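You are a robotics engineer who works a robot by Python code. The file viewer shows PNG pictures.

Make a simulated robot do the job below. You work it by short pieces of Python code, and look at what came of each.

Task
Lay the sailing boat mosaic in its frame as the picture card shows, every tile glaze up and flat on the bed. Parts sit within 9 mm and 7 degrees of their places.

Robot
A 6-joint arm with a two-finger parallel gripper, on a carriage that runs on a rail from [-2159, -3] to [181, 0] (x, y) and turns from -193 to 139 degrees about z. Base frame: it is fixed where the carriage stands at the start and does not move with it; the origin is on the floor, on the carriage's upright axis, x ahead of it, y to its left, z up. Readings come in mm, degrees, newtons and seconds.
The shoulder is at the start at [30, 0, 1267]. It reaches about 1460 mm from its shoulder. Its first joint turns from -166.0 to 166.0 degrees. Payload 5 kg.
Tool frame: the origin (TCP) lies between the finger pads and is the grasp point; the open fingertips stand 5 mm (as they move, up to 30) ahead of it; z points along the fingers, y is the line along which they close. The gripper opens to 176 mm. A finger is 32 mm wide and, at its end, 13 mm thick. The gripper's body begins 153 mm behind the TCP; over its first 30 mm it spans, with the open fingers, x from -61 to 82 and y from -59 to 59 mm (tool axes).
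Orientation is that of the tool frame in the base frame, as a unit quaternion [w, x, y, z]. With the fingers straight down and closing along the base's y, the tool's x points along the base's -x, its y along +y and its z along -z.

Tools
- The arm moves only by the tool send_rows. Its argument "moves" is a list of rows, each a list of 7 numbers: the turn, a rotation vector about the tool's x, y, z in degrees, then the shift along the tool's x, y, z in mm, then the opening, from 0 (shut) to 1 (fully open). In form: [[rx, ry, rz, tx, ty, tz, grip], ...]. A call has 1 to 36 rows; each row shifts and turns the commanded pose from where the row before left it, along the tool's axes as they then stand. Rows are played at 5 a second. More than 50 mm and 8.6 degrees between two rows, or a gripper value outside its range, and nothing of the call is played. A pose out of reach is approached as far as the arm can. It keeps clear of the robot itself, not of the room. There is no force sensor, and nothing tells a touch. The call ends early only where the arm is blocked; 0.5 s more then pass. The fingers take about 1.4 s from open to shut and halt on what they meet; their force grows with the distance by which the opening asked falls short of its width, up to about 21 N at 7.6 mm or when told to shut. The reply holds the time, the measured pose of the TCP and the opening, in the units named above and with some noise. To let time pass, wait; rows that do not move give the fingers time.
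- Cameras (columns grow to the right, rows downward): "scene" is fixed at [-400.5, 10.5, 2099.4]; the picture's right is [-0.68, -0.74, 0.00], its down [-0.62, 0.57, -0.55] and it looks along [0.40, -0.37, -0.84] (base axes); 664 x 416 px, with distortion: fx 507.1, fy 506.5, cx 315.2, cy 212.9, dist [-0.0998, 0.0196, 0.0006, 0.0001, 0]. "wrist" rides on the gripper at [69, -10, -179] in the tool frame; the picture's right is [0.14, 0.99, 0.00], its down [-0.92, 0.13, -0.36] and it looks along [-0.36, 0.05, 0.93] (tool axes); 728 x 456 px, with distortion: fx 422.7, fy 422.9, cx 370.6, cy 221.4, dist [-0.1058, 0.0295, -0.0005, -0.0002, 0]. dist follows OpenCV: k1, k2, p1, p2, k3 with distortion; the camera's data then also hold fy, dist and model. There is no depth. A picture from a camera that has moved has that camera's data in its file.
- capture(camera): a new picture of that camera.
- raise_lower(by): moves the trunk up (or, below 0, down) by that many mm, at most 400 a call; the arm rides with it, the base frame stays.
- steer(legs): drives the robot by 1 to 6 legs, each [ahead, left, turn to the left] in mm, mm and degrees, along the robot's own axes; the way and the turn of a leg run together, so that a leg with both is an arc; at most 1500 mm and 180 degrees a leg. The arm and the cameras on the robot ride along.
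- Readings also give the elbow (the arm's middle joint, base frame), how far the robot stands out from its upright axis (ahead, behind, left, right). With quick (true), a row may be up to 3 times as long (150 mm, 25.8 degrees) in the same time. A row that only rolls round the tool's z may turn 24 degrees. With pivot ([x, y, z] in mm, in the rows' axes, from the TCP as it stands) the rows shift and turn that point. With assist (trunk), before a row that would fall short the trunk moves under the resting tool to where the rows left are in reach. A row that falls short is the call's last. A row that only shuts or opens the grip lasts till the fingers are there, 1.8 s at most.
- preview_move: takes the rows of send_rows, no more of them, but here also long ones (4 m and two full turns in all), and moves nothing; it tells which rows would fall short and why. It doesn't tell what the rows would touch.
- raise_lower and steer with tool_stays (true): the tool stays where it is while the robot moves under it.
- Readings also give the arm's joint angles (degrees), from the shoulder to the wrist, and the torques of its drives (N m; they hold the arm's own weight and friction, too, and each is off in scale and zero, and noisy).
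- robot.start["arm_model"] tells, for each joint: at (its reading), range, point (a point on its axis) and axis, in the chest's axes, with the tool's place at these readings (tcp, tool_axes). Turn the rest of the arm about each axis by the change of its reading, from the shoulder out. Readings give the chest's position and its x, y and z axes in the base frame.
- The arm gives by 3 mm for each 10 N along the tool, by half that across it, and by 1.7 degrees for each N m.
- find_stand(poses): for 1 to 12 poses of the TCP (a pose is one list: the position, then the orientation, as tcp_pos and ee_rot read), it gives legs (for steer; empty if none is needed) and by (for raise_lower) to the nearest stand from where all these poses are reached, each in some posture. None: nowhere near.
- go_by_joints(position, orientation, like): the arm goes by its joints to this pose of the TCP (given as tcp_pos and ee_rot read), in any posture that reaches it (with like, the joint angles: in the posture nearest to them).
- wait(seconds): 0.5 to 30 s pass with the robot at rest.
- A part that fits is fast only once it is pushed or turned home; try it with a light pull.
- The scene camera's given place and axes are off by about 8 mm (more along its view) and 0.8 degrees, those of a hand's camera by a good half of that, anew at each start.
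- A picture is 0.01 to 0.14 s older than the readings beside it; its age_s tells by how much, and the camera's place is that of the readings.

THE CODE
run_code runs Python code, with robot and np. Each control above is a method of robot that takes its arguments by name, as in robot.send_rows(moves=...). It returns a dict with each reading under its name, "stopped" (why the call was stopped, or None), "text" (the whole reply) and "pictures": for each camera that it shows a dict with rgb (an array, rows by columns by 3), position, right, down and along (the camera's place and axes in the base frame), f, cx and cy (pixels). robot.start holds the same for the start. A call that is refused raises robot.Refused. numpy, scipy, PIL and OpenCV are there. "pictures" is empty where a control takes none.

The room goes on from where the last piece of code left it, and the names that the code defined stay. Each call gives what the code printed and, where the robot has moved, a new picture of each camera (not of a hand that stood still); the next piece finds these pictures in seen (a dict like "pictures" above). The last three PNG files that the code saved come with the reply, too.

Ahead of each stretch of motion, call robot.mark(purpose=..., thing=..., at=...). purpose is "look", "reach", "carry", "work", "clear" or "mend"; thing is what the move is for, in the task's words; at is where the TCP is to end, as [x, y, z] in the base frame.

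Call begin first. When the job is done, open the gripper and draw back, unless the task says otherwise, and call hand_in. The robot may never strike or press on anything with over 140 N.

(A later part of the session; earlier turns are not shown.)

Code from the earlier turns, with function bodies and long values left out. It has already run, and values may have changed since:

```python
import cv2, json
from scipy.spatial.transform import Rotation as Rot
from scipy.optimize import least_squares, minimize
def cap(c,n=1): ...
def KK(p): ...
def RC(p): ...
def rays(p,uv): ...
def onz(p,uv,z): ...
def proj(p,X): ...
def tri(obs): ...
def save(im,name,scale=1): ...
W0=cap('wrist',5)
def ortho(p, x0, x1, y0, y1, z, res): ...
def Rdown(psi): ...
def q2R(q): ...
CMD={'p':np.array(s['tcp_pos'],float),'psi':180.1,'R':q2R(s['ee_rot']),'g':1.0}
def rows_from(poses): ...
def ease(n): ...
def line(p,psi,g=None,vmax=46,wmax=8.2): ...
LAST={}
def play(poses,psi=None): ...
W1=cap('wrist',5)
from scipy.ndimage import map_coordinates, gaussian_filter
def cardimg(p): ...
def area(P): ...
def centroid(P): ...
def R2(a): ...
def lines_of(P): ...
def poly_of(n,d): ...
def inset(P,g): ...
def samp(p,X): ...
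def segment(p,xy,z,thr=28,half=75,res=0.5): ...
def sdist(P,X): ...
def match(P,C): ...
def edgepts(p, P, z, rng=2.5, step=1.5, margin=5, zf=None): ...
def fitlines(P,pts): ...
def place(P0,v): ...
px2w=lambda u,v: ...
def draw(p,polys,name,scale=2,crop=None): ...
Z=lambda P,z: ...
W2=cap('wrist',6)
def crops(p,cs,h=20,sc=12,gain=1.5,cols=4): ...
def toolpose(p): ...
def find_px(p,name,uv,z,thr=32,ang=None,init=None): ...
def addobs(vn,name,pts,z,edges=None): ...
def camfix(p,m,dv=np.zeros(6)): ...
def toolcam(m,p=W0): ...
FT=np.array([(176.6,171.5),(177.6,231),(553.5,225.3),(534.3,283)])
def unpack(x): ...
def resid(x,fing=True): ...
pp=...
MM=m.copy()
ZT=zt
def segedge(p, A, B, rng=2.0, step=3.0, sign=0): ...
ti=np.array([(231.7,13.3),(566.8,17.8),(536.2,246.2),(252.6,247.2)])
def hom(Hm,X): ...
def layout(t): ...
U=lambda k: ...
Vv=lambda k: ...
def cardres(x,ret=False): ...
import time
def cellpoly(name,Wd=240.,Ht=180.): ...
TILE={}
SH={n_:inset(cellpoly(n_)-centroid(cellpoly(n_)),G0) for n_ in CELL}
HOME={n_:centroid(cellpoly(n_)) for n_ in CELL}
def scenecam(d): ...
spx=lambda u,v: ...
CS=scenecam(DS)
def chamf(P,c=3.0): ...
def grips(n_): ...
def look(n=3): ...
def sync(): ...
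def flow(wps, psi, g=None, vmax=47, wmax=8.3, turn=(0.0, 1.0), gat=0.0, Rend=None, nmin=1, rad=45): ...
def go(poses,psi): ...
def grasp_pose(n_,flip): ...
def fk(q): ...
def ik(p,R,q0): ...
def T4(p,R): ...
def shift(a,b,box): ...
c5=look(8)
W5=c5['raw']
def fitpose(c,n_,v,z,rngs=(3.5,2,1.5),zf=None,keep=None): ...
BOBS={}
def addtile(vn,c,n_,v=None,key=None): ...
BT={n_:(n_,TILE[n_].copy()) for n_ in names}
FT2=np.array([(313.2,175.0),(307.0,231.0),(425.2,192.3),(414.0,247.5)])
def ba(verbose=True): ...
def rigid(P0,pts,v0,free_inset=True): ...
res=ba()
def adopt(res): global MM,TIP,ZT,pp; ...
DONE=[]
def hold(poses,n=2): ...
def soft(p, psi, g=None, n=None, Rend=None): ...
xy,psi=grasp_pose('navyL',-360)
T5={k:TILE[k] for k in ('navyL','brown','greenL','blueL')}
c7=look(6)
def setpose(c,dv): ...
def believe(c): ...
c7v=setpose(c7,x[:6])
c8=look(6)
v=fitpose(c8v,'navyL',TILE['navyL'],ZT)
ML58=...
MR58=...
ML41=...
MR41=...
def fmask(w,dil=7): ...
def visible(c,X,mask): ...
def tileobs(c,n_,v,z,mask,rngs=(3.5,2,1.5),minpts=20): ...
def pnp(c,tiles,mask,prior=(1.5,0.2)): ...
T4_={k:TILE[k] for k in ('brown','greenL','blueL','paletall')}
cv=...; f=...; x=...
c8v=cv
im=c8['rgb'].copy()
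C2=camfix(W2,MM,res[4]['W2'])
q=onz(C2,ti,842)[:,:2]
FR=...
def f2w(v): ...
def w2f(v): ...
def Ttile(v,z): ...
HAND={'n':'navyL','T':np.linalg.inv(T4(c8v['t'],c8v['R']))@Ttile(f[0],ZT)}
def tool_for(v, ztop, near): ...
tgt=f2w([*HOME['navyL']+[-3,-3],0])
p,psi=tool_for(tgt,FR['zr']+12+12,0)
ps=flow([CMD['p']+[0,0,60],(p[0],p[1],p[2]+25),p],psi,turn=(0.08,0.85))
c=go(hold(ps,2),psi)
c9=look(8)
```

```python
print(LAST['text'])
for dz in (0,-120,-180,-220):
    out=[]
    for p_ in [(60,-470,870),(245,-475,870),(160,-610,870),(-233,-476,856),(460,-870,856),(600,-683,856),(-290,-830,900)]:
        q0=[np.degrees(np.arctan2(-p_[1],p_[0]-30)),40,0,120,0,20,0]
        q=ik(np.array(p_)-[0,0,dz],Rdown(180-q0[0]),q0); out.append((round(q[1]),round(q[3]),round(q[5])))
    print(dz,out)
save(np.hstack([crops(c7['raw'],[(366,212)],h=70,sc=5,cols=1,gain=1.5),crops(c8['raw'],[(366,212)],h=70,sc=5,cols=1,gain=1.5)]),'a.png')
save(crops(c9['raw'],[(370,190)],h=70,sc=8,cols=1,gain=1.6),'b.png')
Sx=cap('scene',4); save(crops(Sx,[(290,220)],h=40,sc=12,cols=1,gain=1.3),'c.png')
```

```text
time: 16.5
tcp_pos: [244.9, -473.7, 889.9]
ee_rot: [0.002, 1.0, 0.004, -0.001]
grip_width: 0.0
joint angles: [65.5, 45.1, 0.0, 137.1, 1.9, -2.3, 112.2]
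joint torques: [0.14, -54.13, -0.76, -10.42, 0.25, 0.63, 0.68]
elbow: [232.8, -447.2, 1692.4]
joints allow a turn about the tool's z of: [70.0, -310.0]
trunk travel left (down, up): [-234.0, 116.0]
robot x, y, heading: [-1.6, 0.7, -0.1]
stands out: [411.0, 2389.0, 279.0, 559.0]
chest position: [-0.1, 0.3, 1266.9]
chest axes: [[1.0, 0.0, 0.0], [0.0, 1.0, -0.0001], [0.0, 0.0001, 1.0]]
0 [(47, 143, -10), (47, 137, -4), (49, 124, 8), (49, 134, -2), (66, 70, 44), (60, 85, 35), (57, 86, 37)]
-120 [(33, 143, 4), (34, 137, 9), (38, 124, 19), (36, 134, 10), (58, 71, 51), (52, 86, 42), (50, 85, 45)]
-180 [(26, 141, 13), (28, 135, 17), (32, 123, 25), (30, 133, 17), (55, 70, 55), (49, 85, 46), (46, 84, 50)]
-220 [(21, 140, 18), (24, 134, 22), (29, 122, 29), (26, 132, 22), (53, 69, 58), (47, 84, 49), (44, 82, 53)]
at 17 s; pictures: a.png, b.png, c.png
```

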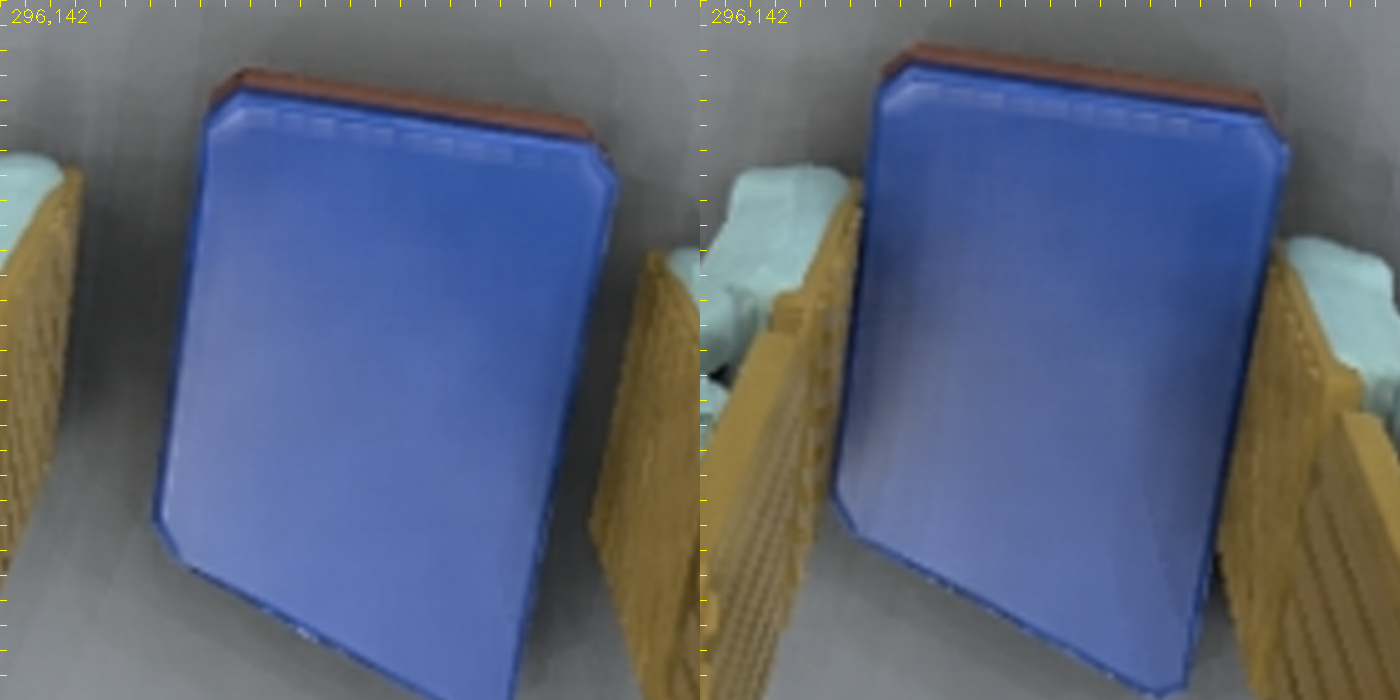

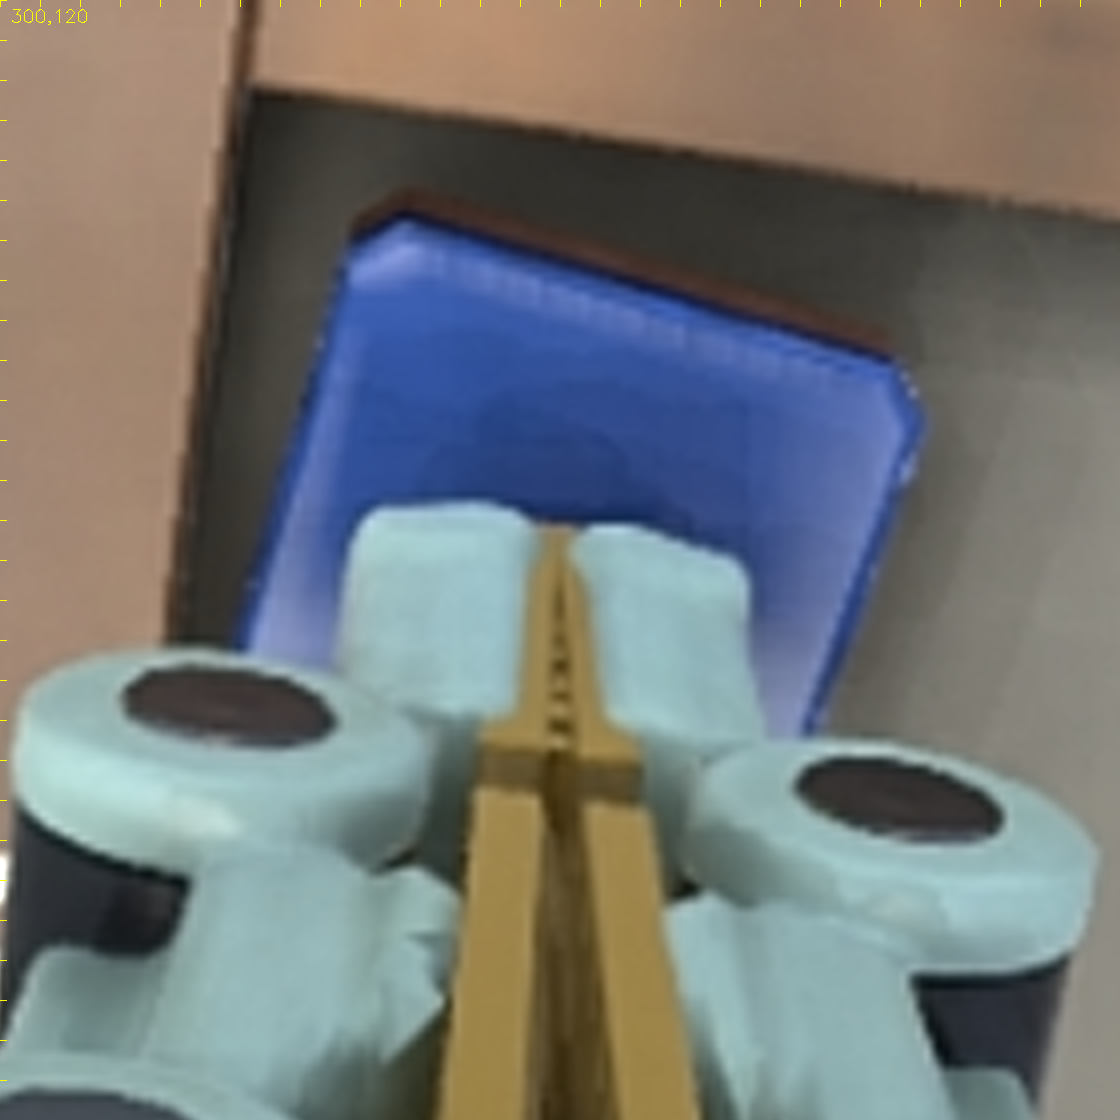

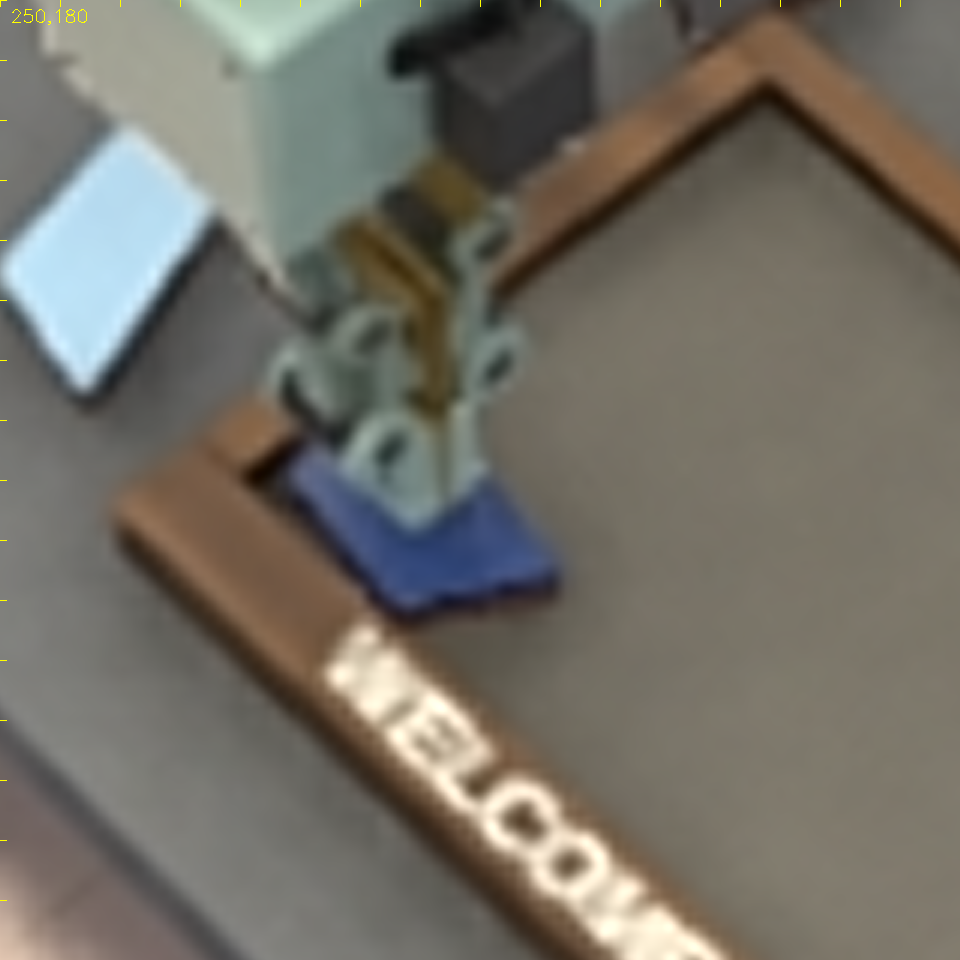

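```python
ML0=np.array([(370,185),(346,182),(341,201),(315,200),(301,212),(301,252),(284,255),(273,270),(273,303),(125,456),(275,456),(328,372),(343,354),(370,354)],float)
MR0=np.array([(370,185),(394,189),(396,212),(420,212),(438,228),(432,268),(455,272),(468,292),(461,330),(557,456),(432,456),(385,378),(376,357),(370,354)],float)
def fmask(w,dil=7):
    m_=np.zeros((456,728),np.uint8)
    if w>120: return m_>0
    for a0,a,b in((ML0,ML41,ML58),(MR0,MR41,MR58)):
        if w>=20: P=a+(b-a)*(w-41)/17.
        else: P=a0
        cv2.fillPoly(m_,[np.int32(P)],1)
        if 3<w<20: cv2.fillPoly(m_,[np.int32(a+(b-a)*(20-41)/17.)],1)
    return cv2.dilate(m_,np.ones((dil,dil)))>0 if dil else m_>0
def flines(F):
    # (name, axis, coordinate, z, span, outward direction of the bright side, channel)
    w,h,rw,rn=F['W']/2,F['H']/2,F['rw'],F['rn']; zr,zb=F['zr'],F['zb']
    return {'iL':(0,w,zr,(-h+3,h-3),1),'iR':(0,-w,zr,(-h+3,h-3),-1),'iN':(1,h,zr,(-w+3,w-3),1),'iF':(1,-h,zr,(-w+3,w-3),-1),
            'oL':(0,w+rw,zr,(-h-rw+3,h+rn-3),-1),'oR':(0,-w-rw,zr,(-h-rw+3,h+rn-3),1),'oN':(1,h+rn,zr,(-w-rw+3,w+rw-3),-1),'oF':(1,-h-rw,zr,(-w-rw+3,w+rw-3),1),
            'bL':(0,w-F.get('bv',0),zb,(-h+3,h-3),-1),'bR':(0,-w+F.get('bv',0),zb,(-h+3,h-3),1),'bN':(1,h-F.get('bv',0),zb,(-w+3,w-3),-1),'bF':(1,-h+F.get('bv',0),zb,(-w+3,w-3),1)}
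def frameobs(c,mask,rng=3.0,bed=False,step=4.0):
    out={}; Rf=R2(FR['a']); camf=Rf.T@(c['position'][:2]-FR['c']); ts=np.arange(-rng-1,rng+1.01,0.1); im=c['rgb'].astype(np.float32)
    for k,(ax,co,z,span,sg) in flines(FR).items():
        if k[0]=='b' and (not bed or abs(camf[ax]-co)<55 or (camf[ax]-co)*sg<0): continue
        u=np.arange(span[0],span[1],step); P=np.zeros((len(u),2)); P[:,ax]=co; P[:,1-ax]=u
        if k in('oL','oR'): P=P[np.abs(u-1)>17]
        e=np.zeros(2); e[1-ax]=1; n=np.zeros(2); n[ax]=sg
        W_=lambda Q:Z(Q@Rf.T+FR['c'],z)
        ok=visible(c,W_(P+n*2.5),mask)&visible(c,W_(P-n*2.5),mask)&visible(c,W_(P),mask); P=P[ok]
        if len(P)<4: continue
        q=proj(c,W_(P)); te=proj(c,W_(P+e))-q; te/=np.linalg.norm(te,axis=1)[:,None]; nn=np.c_[te[:,1],-te[:,0]]; nn*=np.sign(((proj(c,W_(P+n))-q)*nn).sum(1))[:,None]
        ch=im[...,0] if k[0]!='b' else im[...,1]
        prof=np.mean([map_coordinates(ch,[(q[:,1]+w*te[:,1])[:,None]+ts*nn[:,1:2],(q[:,0]+w*te[:,0])[:,None]+ts*nn[:,0:1]],order=1) for w in(-1.5,0,1.5)],0)
        g=np.gradient(gaussian_filter(prof,(0,3)),axis=1); pts=[]
        for i in range(len(P)):
            j=10+np.argmax(g[i,10:-10])
            if g[i,j]<0.7 or j==10 or j==len(ts)-11: continue
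            w=np.clip(g[i,j-9:j+10]-0.5*g[i,j],0,None); pts.append(q[i]+nn[i]*(w*ts[j-9:j+10]).sum()/w.sum())
        if len(pts)>=4: out[k]=np.array(pts)
    return out
def frameres(cc,obs,F,raw=False):
    L=flines(F); out={}
    for k,px in obs.items():
        ax,co,z,span,sg=L[k]; X=onz(cc,px,z); Q=(X[:,:2]-F['c'])@R2(F['a']); e=Q[:,ax]-co
        if not raw:
            d=np.linalg.norm(X-cc['position'],axis=1); hh=cc['position'][2]-z
            e=e*(hh/d)*(250/d)/0.2/np.sqrt(max(len(e)/8,1))*(1 if k[0]=='i' else 0.6)
        out[k]=e
    return out
def framepnp(c,mask,prior=(1.5,0.15),bed=False,tiles={},x0=None):
    x=np.zeros(6) if x0 is None else x0
    for rng in (7,3,2):
        cc=setpose(c,x); obs=frameobs(cc,mask,rng,bed=bed and rng<4)
        o=least_squares(lambda x:np.concatenate([x[:3]/prior[0],x[3:]/prior[1],*frameres(camfix(c['raw'],MM,x),obs,FR).values()]),x,loss='cauchy' if rng<7 else 'soft_l1'); x=o.x
    cc=setpose(c,x); cc['x']=x; cc['fobs']=obs; cc['sd']=np.sqrt(np.diag(np.linalg.inv(o.jac.T@o.jac))); return cc
def mk(W): c=camfix(W,MM); c['raw']=W; return c
FOBS={}
m2=np.zeros((456,728),np.uint8); cv2.fillPoly(m2,[np.int32([(530,220),(728,220),(728,456),(530,456)])],1); cv2.fillPoly(m2,[np.int32([(0,165),(185,165),(185,456),(0,456)])],1)
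for vn,W,mask,x0 in(('W2',W2,m2>0,res[4]['W2']),('W1',W1,m2>0,res[4]['W1']),('W9',c9['raw'],fmask(0),None)):
    cc=framepnp(mk(W),mask,prior=(2,0.3),bed=True,x0=x0); FOBS[vn]=cc['fobs']
    print(vn,cc['x'].round(2),{k:(len(e),round(float(np.median(e)),2),round(float(np.std(e)),2)) for k,e in frameres(cc,cc['fobs'],FR,True).items()})
c9v=cc
im=cv2.resize(np.clip(c9['rgb']*1.3,0,255).astype(np.uint8),None,fx=2,fy=2,interpolation=cv2.INTER_CUBIC)
for k,px in FOBS['W9'].items():
    for q in px: cv2.circle(im,tuple(np.int32((q*2+0.5)*16)),16,(0,255,255),-1,cv2.LINE_AA,4)
save(im,'a.png')
```

```text
W2 [-1.05 -1.15 -0.52  0.03 -0.18  0.49] {'iL': (38, -0.1, 0.16), 'iR': (44, -0.08, 0.13), 'iN': (59, 0.21, 0.08), 'iF': (59, -0.24, 0.08), 'oL': (31, 0.11, 0.24), 'oR': (40, 0.22, 0.25), 'oF': (61, -0.14, 0.21), 'bL': (39, -0.41, 0.18), 'bR': (44, 0.53, 0.14), 'bF': (59, 0.1, 0.07)}
W1 [-0.45 -0.    0.28  0.08  0.06  0.31] {'iL': (28, 0.01, 0.15), 'oL': (26, -0.02, 0.08)}
W9 [ 0.06 -6.08  9.21  4.12  1.33 -0.16] {'iL': (44, -0.08, 0.13), 'iN': (9, 0.17, 0.17), 'iF': (46, -0.38, 0.04), 'oL': (46, 0.15, 0.18), 'oN': (17, -0.58, 0.38), 'oF': (52, 0.53, 0.22), 'bF': (48, 0.46, 0.08)}
at 17 s; pictures: a.png
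```

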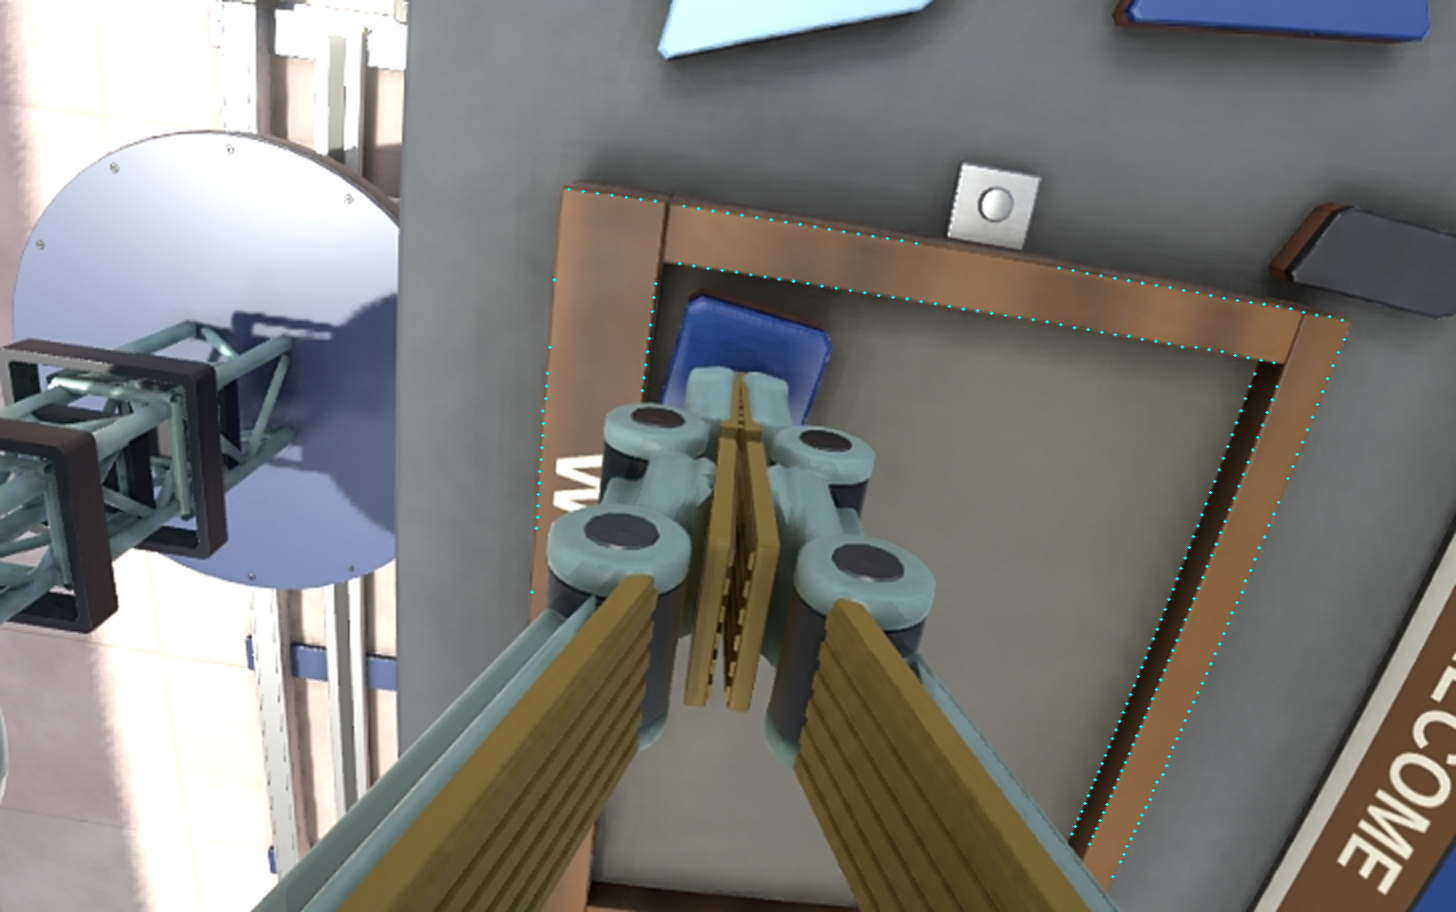

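```python
c9m=mk(c9['raw'])
pts9=[(331.5,131.3),(643,181.8),(674,160.5),(282.5,93),(333.5,101),(497.7,102),(629.5,181)]
print(onz(c9m,pts9,842).round(1)); print(onz(C2,[(566.8,17.8),(536.2,246.2),(586.8,18.6),(574.6,137.6)],842).round(1))
print(tri([(c9m,pts9[0]),(C2,(566.8,17.8))]),tri([(c9m,pts9[1]),(C2,(536.2,246.2))]),tri([(c9m,pts9[5]),(C2,(574.6,137.6))]),sep='\n')
save(ortho(c9m,60,400,-720,-380,842,0.3)*1.3,'a.png')
print(c9['raw']['age_s'],c9['t'],c9['R'])
```

```text
[[ 280.5 -450.4  842. ]
 [ 281.3 -631.5  842. ]
 [ 296.5 -645.9  842. ]
 [ 296.5 -422.7  842. ]
 [ 296.3 -449.4  842. ]
 [ 309.7 -534.7  842. ]
 [ 280.3 -623.   842. ]]
[[ 278.1 -450.2  842. ]
 [ 280.4 -630.9  842. ]
 [ 293.4 -449.9  842. ]
 [ 297.9 -537.3  842. ]]
(array([ 279.88781015, -449.97088057,  838.13649912]), [array([-0.4, -0. ]), array([-0. ,  0.3])])
(array([ 281.00921142, -631.69264852,  841.16838062]), [array([-0.8,  0.1]), array([0.2, 0.4])])
(array([ 308.80913545, -540.92392216,  821.01838714]), [array([-0.7,  0.1]), array([0.1, 0.4])])
0.109 [ 244.21958481 -474.42944398  889.94071563] [[ 0.99997027  0.0077035  -0.00033241]
 [ 0.00770293 -0.99996894 -0.00166621]
 [-0.00034524  0.0016636  -0.99999856]]
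at 17 s; pictures: a.png
```

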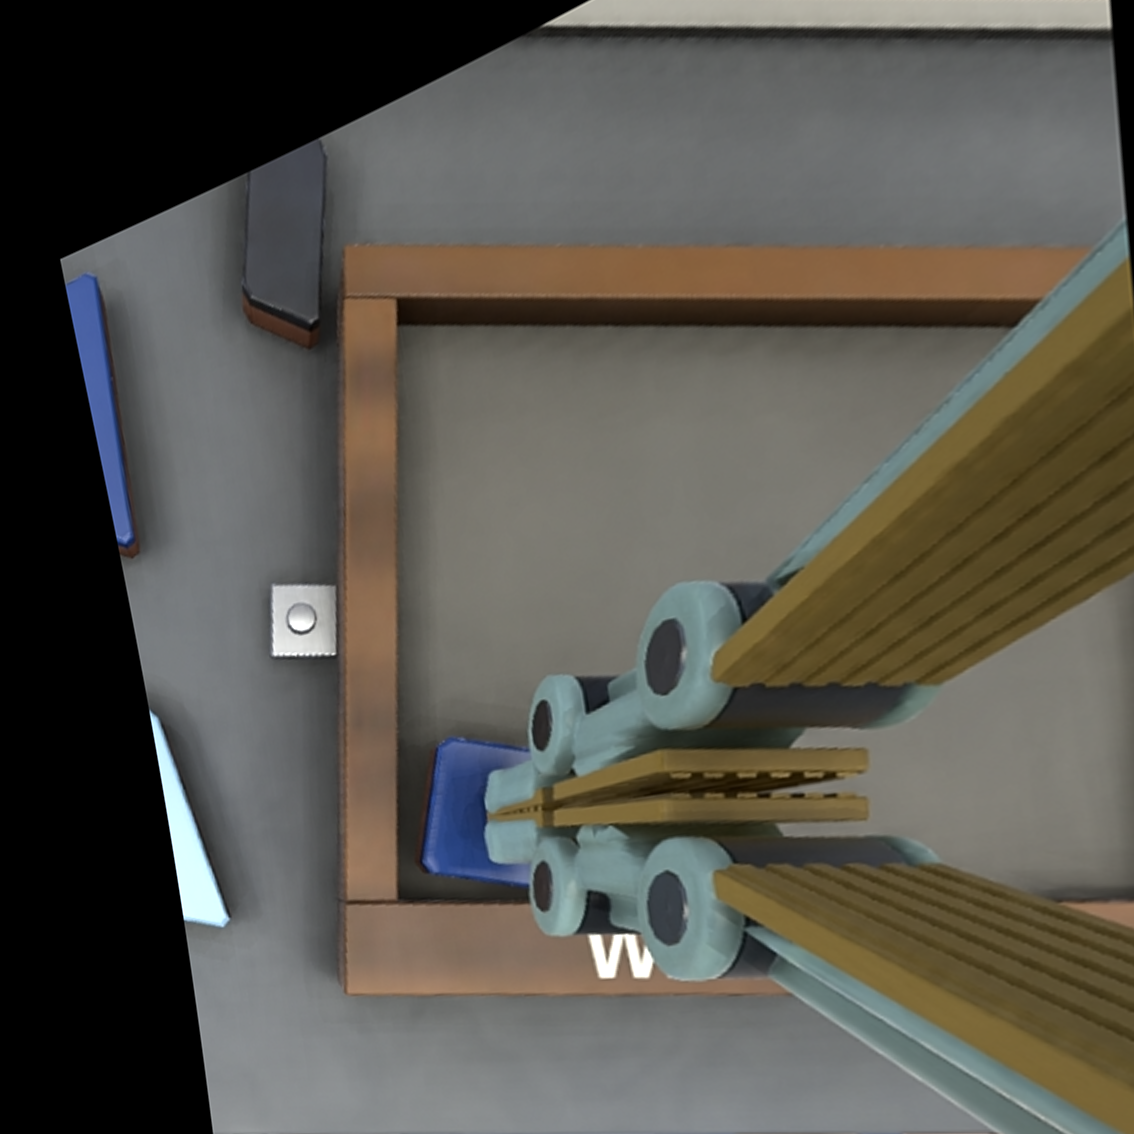

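```python
rob=lambda e,k=1.5: np.sign(e)*k*np.sqrt(np.log1p((e/k)**2))
FR['rn']=27.7
def framepnp(c,mask,prior=(1.2,0.12),bed=False,x0=None):
    x=np.zeros(6) if x0 is None else x0
    for rng in (7,3,2):
        cc=setpose(c,x); obs=frameobs(cc,mask,rng,bed=bed and rng<4)
        o=least_squares(lambda x:np.concatenate([x[:3]/prior[0],x[3:]/prior[1],*[rob(e,3 if rng>4 else 0.8) for e in frameres(camfix(c['raw'],MM,x),obs,FR).values()]]),x); x=o.x
    cc=setpose(c,x); cc['x']=x; cc['fobs']=obs; cc['sd']=np.sqrt(np.diag(np.linalg.inv(o.jac.T@o.jac))); return cc
c9v=framepnp(c9m,fmask(0),bed=True); FOBS['W9']=c9v['fobs']; print(c9v['x'].round(2))
BV={'W0':(W0,0.8,0.08),'W1':(W1,2.0,0.5),'W2':(W2,1.5,0.3),'W5':(W5,0.8,0.08),'W7':(c7['raw'],0.8,0.08),'W8':(c8['raw'],0.8,0.08),'W9':(c9['raw'],0.8,0.08)}
def addtile(vn,c,n_,mask,v=None,key=None,z=None):
    z=ZT if z is None else z
    f=tileobs(c,n_,TILE[n_] if v is None else v,z,mask)
    if f is None: print(vn,n_,'not seen'); return
    v,pts,e,rms=f; BOBS[(vn,key or n_)]=np.array([(q[0],*proj(c,[[*q[1],z]])[0]) for q in pts]); print(vn,n_,v.round(2),len(pts),e,round(rms,2)); return v
for n_ in ('navyL','brown','greenL','blueL'): addtile('W7',c7v,n_,fmask(58))
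for n_ in ('brown','greenL','blueL'): addtile('W8',c8v,n_,fmask(41))
for n_ in ('paletall','navyM'): addtile('W9',c9v,n_,fmask(0))
FK=['a','W','H','rw','rn','zr','zb','bv']; FR['bv']=0.
def ba(verbose=False):
    vs=list(BV); ts=list(BT); ks=list(BOBS)
    def un(x):
        k=21; dv={v:x[k+6*i:k+6*i+6] for i,v in enumerate(vs)}; k+=6*len(vs)
        tp={t:x[k+3*i:k+3*i+3] for i,t in enumerate(ts)}; k+=3*len(ts)
        ins=dict(zip(ks,x[k:k+len(ks)])); F=dict(c=x[11:13],**dict(zip(FK,x[13:21])))
        return x[:6],x[6],x[7],x[8:11],dv,tp,ins,F
    nrm={k_:rays(dict(W0,right=[1,0,0],down=[0,1,0],along=[0,0,1]),BOBS[k_][:,1:]) for k_ in ks}
    LN={n_:lines_of(SH[n_]) for n_ in SH}
    def f(x):
        m,zt,sc,ex,dv,tp,ins,F=un(x); cams={v:camfix(BV[v][0],m,dv[v]) for v in vs}; out=[]
        for k_ in ks:
            vn,t=k_; c=cams[vn]; D=nrm[k_]@RC(c).T; o=c['position']; zz=zt if '@' not in t else F['zb']+THK; X=o[:2]+D[:,:2]*((zz-o[2])/D[:,2])[:,None]
            n,d=LN[BT[t][0]]; I=BOBS[k_][:,0].astype(int); v=tp[t]
            out.append(rob(((((X-v[:2])@R2(v[2]))*n[I]).sum(1)-d[I]*sc+ins[k_])*250/(o[2]-zz)/0.2/np.sqrt(len(I)/8),0.8)); out.append([ins[k_]/0.5])
        for vn,ob in FOBS.items(): out+=[rob(e,0.8) for e in frameres(cams[vn],ob,F).values()]
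        out+=[m[:3]/3,m[3:]/0.3,[(sc-1)/0.02,F['bv']/1.0,(F['zr']-F['zb']-12)/3]]
        for v in vs: out+=[dv[v][:3]/BV[v][1],dv[v][3:]/BV[v][2]]
        for ft,hw,z in ((FT,88,ex[0]),(FT2,29,ex[2])):
            Fq=np.array([(ex[1],-hw,z),(-ex[1],-hw,z),(ex[1],hw,z),(-ex[1],hw,z)]); out.append(rob((proj(toolcam(m),Fq)-ft).ravel()/1.0))
        out.append([(ex[0]-5)/0.7,(ex[1]-16)/1,(ex[2]-30)/0.7])
        return np.concatenate(out)
    x0=np.r_[MM,ZT,1,5,15.5,30,FR['c'],[FR[k] for k in FK],np.zeros(6*len(vs)),np.concatenate([BT[t][1][:3] for t in ts]),np.zeros(len(ks))]
    o=least_squares(f,x0,max_nfev=40); sd=np.sqrt(np.diag(np.linalg.pinv(o.jac.T@o.jac))); res=un(o.x)
    print('cost',round(o.cost,1),'mount',o.x[:6].round(2),'zt,scale,tip176,halfw,tip58',o.x[6:11].round(3),'\nsd',sd[:21].round(3)); print({k:np.round(v,2).tolist() for k,v in res[7].items()})
    print({k:v.round(2).tolist() for k,v in res[4].items()})
    return res
THK=12.
def adopt(res):
    global MM,ZT,TIP
    MM=res[0].copy(); ZT=float(res[1]); TIP=float(res[3][2]); FR.update({k:(np.array(v).copy() if k=='c' else float(v)) for k,v in res[7].items()})
    for t,v in res[5].items():
        BT[t]=(BT[t][0],v.copy())
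        if t in TILE and t not in DONE: TILE[t]=v.copy()
t_=time.time(); res=ba(); print(time.time()-t_)
```

```text
[-2.29 -0.8   0.11  0.02  0.14  0.42]
W7 navyL [ 661.8  -567.06  394.69    0.27] 107 [-0.05, 0.03, -0.07, 0.01] 0.31
W7 brown [ 585.78 -468.86  260.96    0.24] 84 [0.25, -0.24, 0.02, -0.25] 0.25
W7 greenL [ 597.14 -681.73  376.12   -0.33] 98 [0.01, 0.07, -0.16, 0.17] 0.26
W7 blueL [ 460.8  -453.87   27.07   -0.37] 60 [None, -0.01, 0.02, -0.03] 0.12
W8 brown [ 585.87 -468.77  260.95    0.26] 84 [0.28, -0.3, 0.03, -0.18] 0.24
W8 greenL [ 597.09 -681.77  376.72   -0.12] 71 [0.04, 0.01, 0.02, None] 0.19
W8 blueL [ 460.7  -453.85   27.25   -0.39] 61 [None, 0.02, -0.01, 0.04] 0.12
W9 paletall [ 361.44 -478.11  169.82   -0.  ] 46 [None, None, -0.01, 0.0] 0.13
W9 navyM [ 385.48 -602.67  278.43    0.  ] 54 [None, None, -0.06, 0.13] 0.21
cost 159.5 mount [ 5.15 -0.1   1.39 -0.46  0.31 -0.53] zt,scale,tip176,halfw,tip58 [831.026   0.999   4.813  15.79   30.109] 
sd [0.384 0.33  0.732 0.061 0.072 0.09  0.957 0.004 0.606 0.237 0.615 0.868 0.714 0.105 0.718 0.526 0.096 0.169 0.997 1.148 0.258]
{'c': [160.0, -540.64], 'a': 0.17, 'W': 241.58, 'H': 181.69, 'rw': 15.15, 'rn': 26.74, 'zr': 841.41, 'zb': 830.38, 'bv': 0.74}
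{'W0': [-0.27, -0.9, 0.43, -0.05, -0.0, -0.08], 'W1': [-1.36, -1.58, 1.27, 0.41, -0.43, -0.12], 'W2': [0.35, 1.6, -0.59, -0.17, -0.08, 0.07], 'W5': [0.3, 0.08, -0.72, -0.04, -0.06, -0.03], 'W7': [-0.1, 0.91, 1.02, 0.04, 0.01, 0.07], 'W8': [0.46, -0.06, -0.2, -0.01, -0.07, -0.04], 'W9': [-0.27, -0.23, -0.56, 0.02, 0.06, 0.07]}
17.259738445281982
at 17 s; pictures: none, as the robot has not moved
```

```python
adopt(res); ZP=FR['zb']+THK
c9v=setpose(c9m,res[4]['W9'])
best=None
for dx in (-8,-5):
  for dy in (-5,-3):
    for a in (-9,-6,6,9):
        f=tileobs(c9v,'navyL',f2w([*HOME['navyL']+[dx,dy],a]),ZP,fmask(0))
        if f and (best is None or len(f[1])>len(best[1])): best=f
vf=w2f(best[0]); print(vf,vf[:2]-HOME['navyL'],best[0][3],best[2:],len(best[1])); print(place(SH['navyL'],vf).round(1))
draw(c9v,[Z(place(SH['navyL'],best[0]),ZP)],'a.png',6,(290,110,450,260))
Sx=dict(CS,rgb=Sx['rgb']); draw(Sx,[Z(place(SH['navyL'],best[0]),ZP),Z(place(cellpoly('navyL')*0+np.array([(1,1),(-1,1),(-1,-1),(1,-1)])*[FR['W']/2,FR['H']/2],[*FR['c'],FR['a']]),FR['zr'])],'b.png',12,(255,185,330,250))
```

```text
[82.27653045 63.80024669 -7.36473456] [-7.6933251  -4.11000745] 0.5561943901537812 ([-0.01, None, 0.12, 0.02], np.float64(0.53753616770637)) 48
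[[114.   81.2]
 [ 65.7  87.4]
 [ 42.3  49.7]
 [108.8  41.2]]
at 17 s; pictures: a.png, b.png
```

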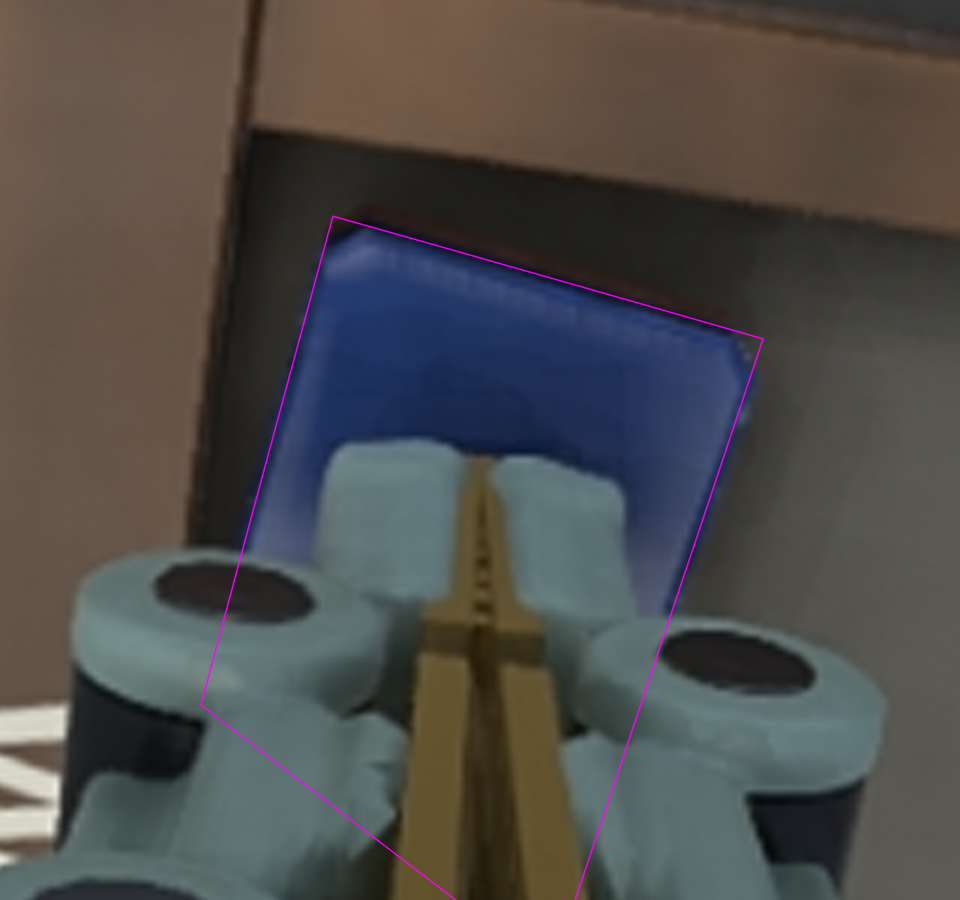

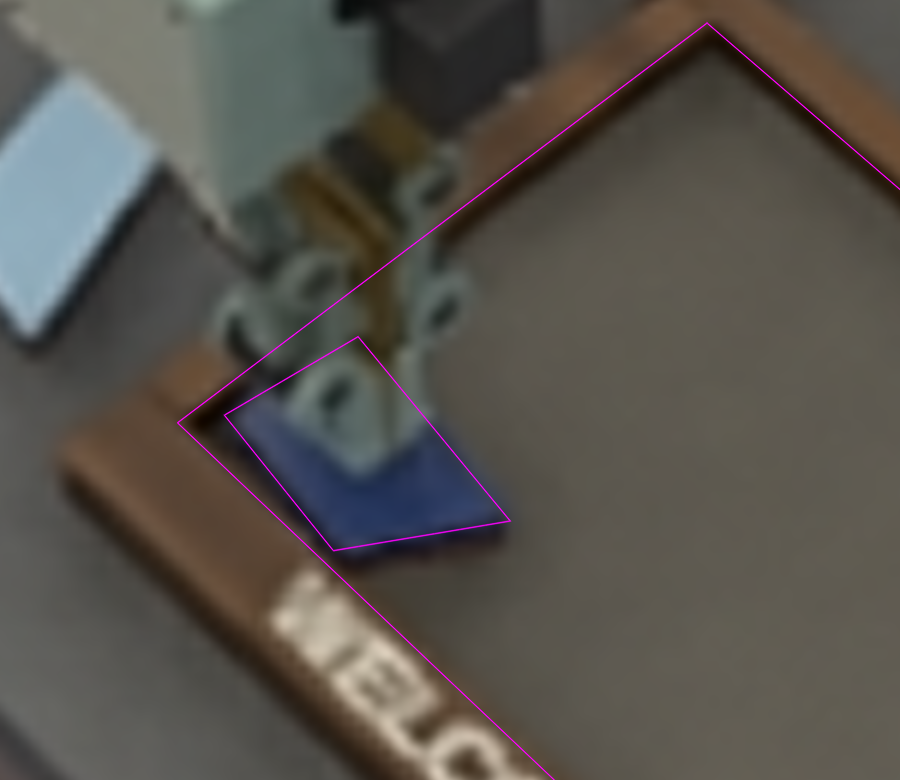

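```python
robot.mark(purpose='mend',thing='dark blue corner tile',at=[244.,-475.,890.])
r=robot.raise_lower(by=-215,tool_stays=True); print(r['text'])
r=robot.wait(seconds=0.5); print(r['tcp_pos'],r['ee_rot'],r['joint angles'])
c10=framepnp(look(6),fmask(0),bed=True); print(c10['x'].round(2),c10['t'].round(2),c10['R'][:,2].round(4),c10['psi'],c10['sd'].round(2))
```

```text
time: 20.8
tcp_pos: [245.3, -472.7, 891.2]
ee_rot: [0.002, 1.0, 0.004, -0.001]
grip_width: 0.0
joint angles: [65.5, 22.5, 0.0, 134.1, -0.2, 23.2, 114.3]
joint torques: [0.62, -41.87, -0.35, -20.23, 0.2, 0.79, 0.73]
elbow: [153.0, -262.5, 1638.4]
trunk travel left (down, up): [-19.0, 331.0]
robot x, y, heading: [-1.6, 0.7, -0.1]
stands out: [411.0, 2389.0, 279.0, 541.0]
chest position: [0.2, 0.7, 1054.2]
chest axes: [[1.0, 0.0, 0.0], [0.0, 1.0, 0.0001], [0.0, -0.0001, 1.0]]
[245.3, -472.7, 891.0] [0.002, 1.0, 0.004, -0.001] [65.5, 22.6, 0.0, 134.1, -0.2, 23.2, 114.3]
[-0.24  0.1  -0.43  0.01  0.07  0.07] [ 243.85 -474.38  890.02] [-0.0018 -0.0017 -1.    ] 0.5227978474621295 [0.1  0.13 0.27 0.09 0.07 0.05]
at 21 s; pictures: scene, wrist
```

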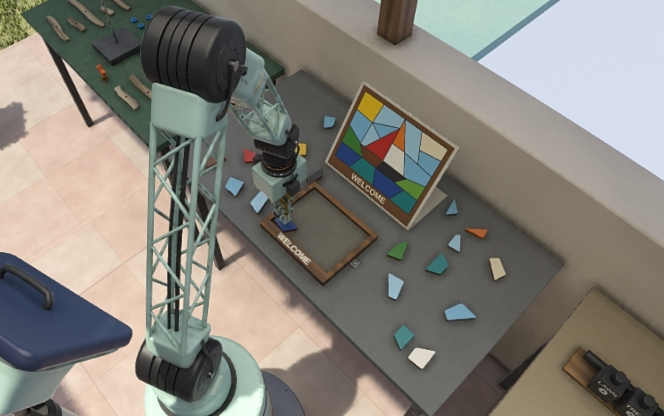

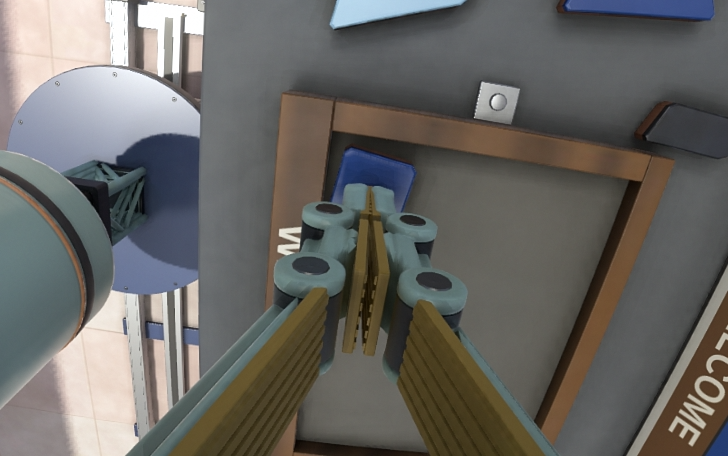

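```python
believe(c10); vw=f2w(vf); print(vw)
robot.mark(purpose='mend',thing='dark blue corner tile',at=[*map(float,f2w([*HOME['navyL'],0])[:2]),868.])
c=go(hold(soft((vw[0],vw[1],866.5),vw[2],n=5),1),vw[2]); print(c['r']['joint torques'])
c11=framepnp(look(6),fmask(0),bed=True); print(c11['x'].round(2),c11['t'].round(2),(c11['t']-CMD['p']).round(2),c11['R'][:,2].round(4),c11['psi'])
f=tileobs(c11,'navyL',vw,ZP,fmask(0)); print(w2f(f[0]),f[0][3])
```

```text
[ 242.08707635 -476.59302876   -7.1925523 ]
t 22.5 cmd [ 242.1 -476.6  866.5] meas [242.9, -474.9, 871.1] rot err [0.12 0.11 0.15] w 0.0 j [65.9, 24.5, 0.0, 134.3, 0.6, 21.4, 121.0]
   cam tool [ 243.67 -476.67  873.81] err [ 1.58 -0.07  7.31] rot [0.22 0.13 0.24]
[1.16, -34.59, -1.06, -16.22, 0.11, 0.19, 0.72]
[-1.44  0.13 -1.78  0.05  0.12  0.06] [ 242.23 -476.53  872.03] [0.15 0.06 5.53] [ 0.0006  0.0043 -1.    ] -7.367491461629555
Traceback (most recent call last):
  File "code35", line 6, in <module>
    f=tileobs(c11,'navyL',vw,ZP,fmask(0)); print(w2f(f[0]),f[0][3])
                                                     ~^^^
TypeError: 'NoneType' object is not subscriptable
at 23 s; pictures: scene, wrist
```

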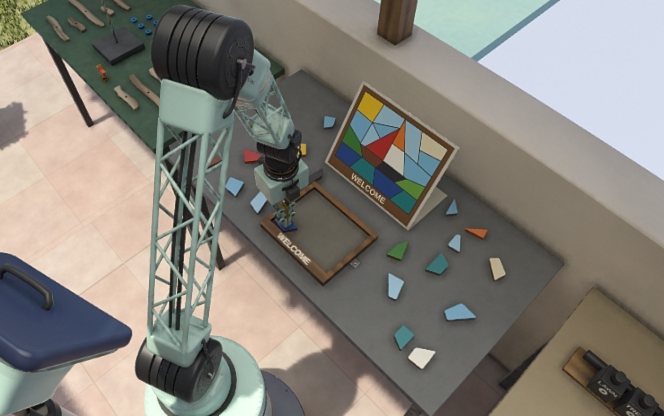

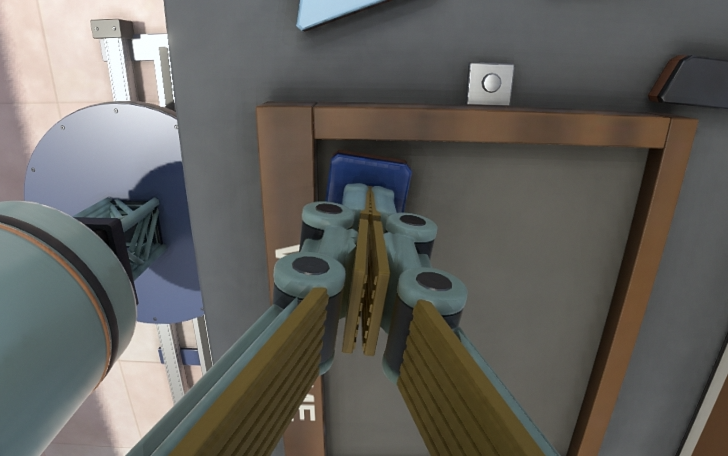

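```python
c7b=setpose(mk(c7['raw']),res[4]['W7']); c8b=setpose(mk(c8['raw']),res[4]['W8'])
def tileortho(c,v,z,half=(40,30),res_=0.1):
    xs=np.arange(-half[0],half[0],res_); ys=np.arange(-half[1],half[1],res_); X,Y=np.meshgrid(xs,ys)
    uv=proj(c,Z(place(np.c_[X.ravel(),Y.ravel()],v),z)).astype(np.float32)
    return cv2.remap(c['rgb'].astype(np.float32),uv[:,0].reshape(X.shape),uv[:,1].reshape(X.shape),cv2.INTER_CUBIC),xs,ys
ims=[]
for nm,c,v,z in(('7',c7b,TILE['navyL'],ZT),('10',c10,vw,ZP),('11',c11,vw,ZP)):
    o,xs,ys=tileortho(c,v,z); ims.append(o[:,400:]*1.5)
    pr=o[:,(xs>18)&(xs<25)].mean(1); bl=pr[:,2]-pr[:,0]; lum=pr@[.3,.55,.15]
    h=(np.median(bl[200:400])+bl[20])/2; k=np.where(bl>h)[0]; print(nm,'chroma edges',ys[k[0]].round(2),ys[k[-1]].round(2),(ys[k[-1]]-ys[k[0]]).round(2))
    g=np.gradient(gaussian_filter(pr[:,2],2)); a=np.argmax(g[:200]); b=350+np.argmin(g[350:560]); print('   blue-channel edges',ys[a].round(2),ys[b].round(2),(ys[b]-ys[a]).round(2))
save(np.hstack(ims),'a.png')
save(np.hstack([crops(c10['raw'],[(370,195)],h=35,sc=10,cols=1,gain=1.4),crops(c11['raw'],[(370,195)],h=35,sc=10,cols=1,gain=1.4)]),'b.png')
Sx=dict(CS,rgb=cap('scene',6)['rgb']); save(crops(Sx,[(286,214)],h=25,sc=20,cols=1,gain=1.4),'c.png')
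```

```text
7 chroma edges -19.3 21.5 40.8
   blue-channel edges -19.6 20.9 40.5
10 chroma edges -19.6 21.5 41.1
   blue-channel edges -18.7 20.9 39.6
11 chroma edges -19.6 21.5 41.1
   blue-channel edges -19.9 20.8 40.7
at 23 s; pictures: a.png, b.png, c.png
```

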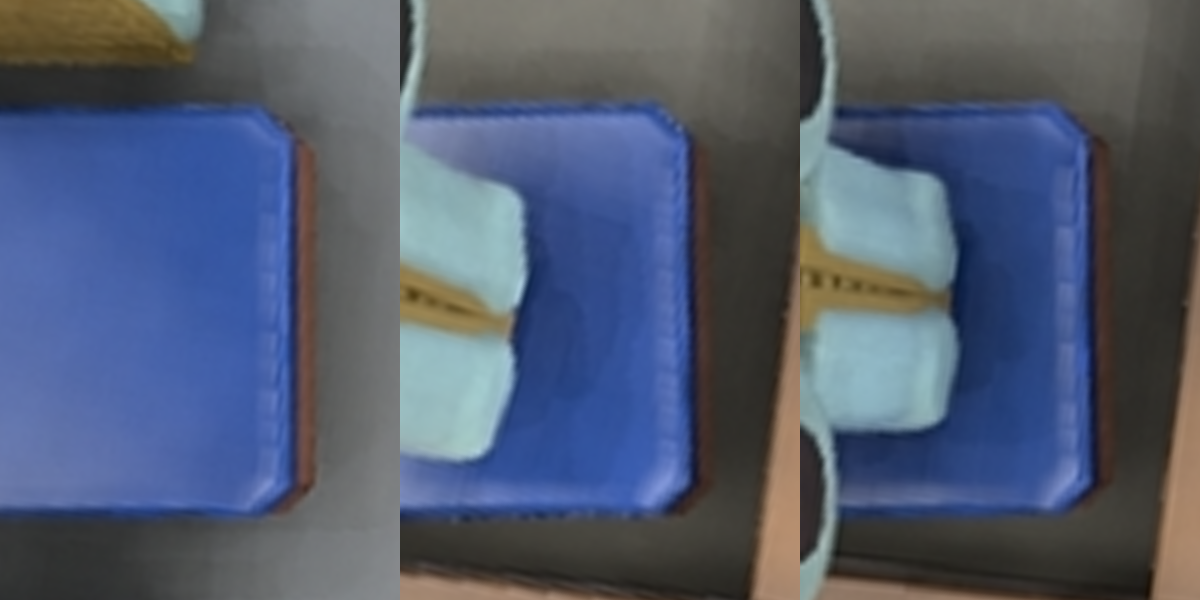

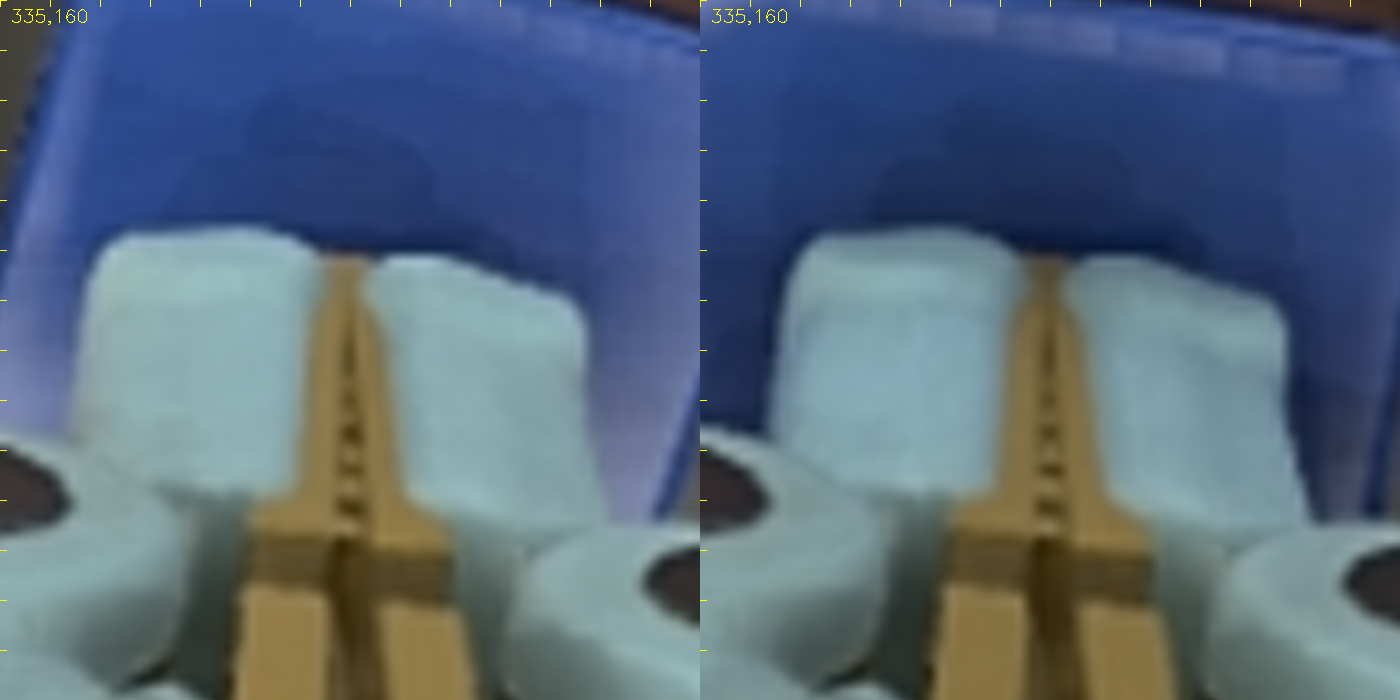

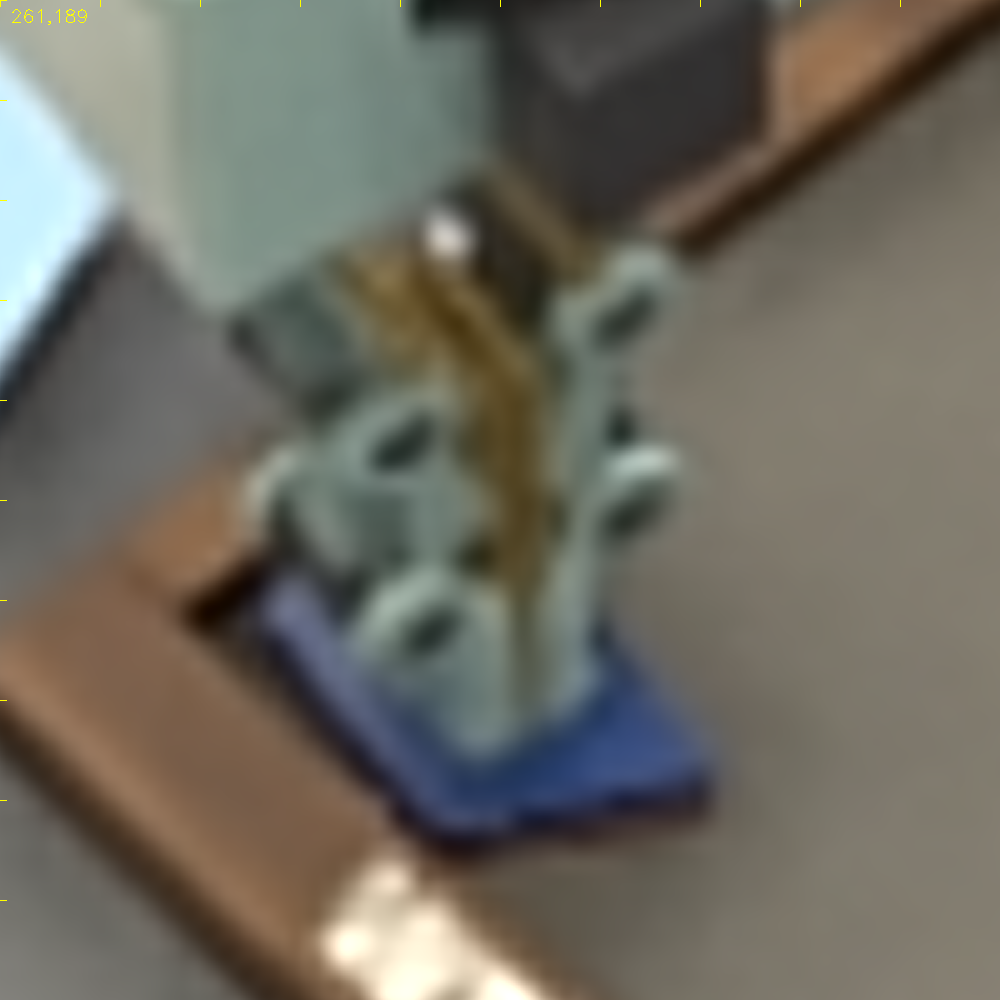

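```python
tw=f2w([*HOME['navyL']+[2.2,2.2],0.3])
ps=[(CMD['p']+[0,0,3.0],CMD['R'],0.0)]
p0=ps[0][0]; psi0=CMD['psi']
for u in (0.15,0.4,0.65,0.88,1.0): ps.append((p0+(np.r_[tw[:2],p0[2]]-p0)*u,Rdown(psi0+(tw[2]-psi0)*min(1,u*1.2)),0.0))
c=go(hold(ps,1),tw[2]); print(c['r']['joint torques'])
c12=framepnp(look(6),fmask(0),bed=True); print(c12['x'].round(2),c12['t'].round(2),(c12['t']-CMD['p']).round(2),c12['R'][:,2].round(4),c12['psi'])
ZP=843.4
o,xs,ys=tileortho(c12,f2w([*HOME['navyL'],0]),ZP,half=(50,35)); o=np.ascontiguousarray(np.clip(o*1.6,0,255).astype(np.uint8))
cv2.polylines(o,[np.int32((SH['navyL']+[50,35])*10)],True,(255,0,255),1); save(o,'a.png')
```

```text
t 24.1 cmd [ 252.  -470.3  869.5] meas [252.9, -470.3, 873.1] rot err [ 0.   -0.23  0.24] w 0.0 j [64.5, 24.4, 0.0, 134.5, -0.3, 21.1, 115.4]
   cam tool [ 252.53 -471.31  872.76] err [ 0.57 -1.06  3.26] rot [-0.04 -0.04  0.15]
[-1.06, -37.91, -1.03, -16.72, 0.78, 0.83, 0.78]
[-0.92 -0.53 -0.58  0.04  0.08 -0.06] [ 251.61 -471.84  872.17] [-0.35 -1.59  2.67] [-0.002   0.0001 -1.    ] 0.2676251578172071
at 24 s; pictures: scene, wrist, a.png
```

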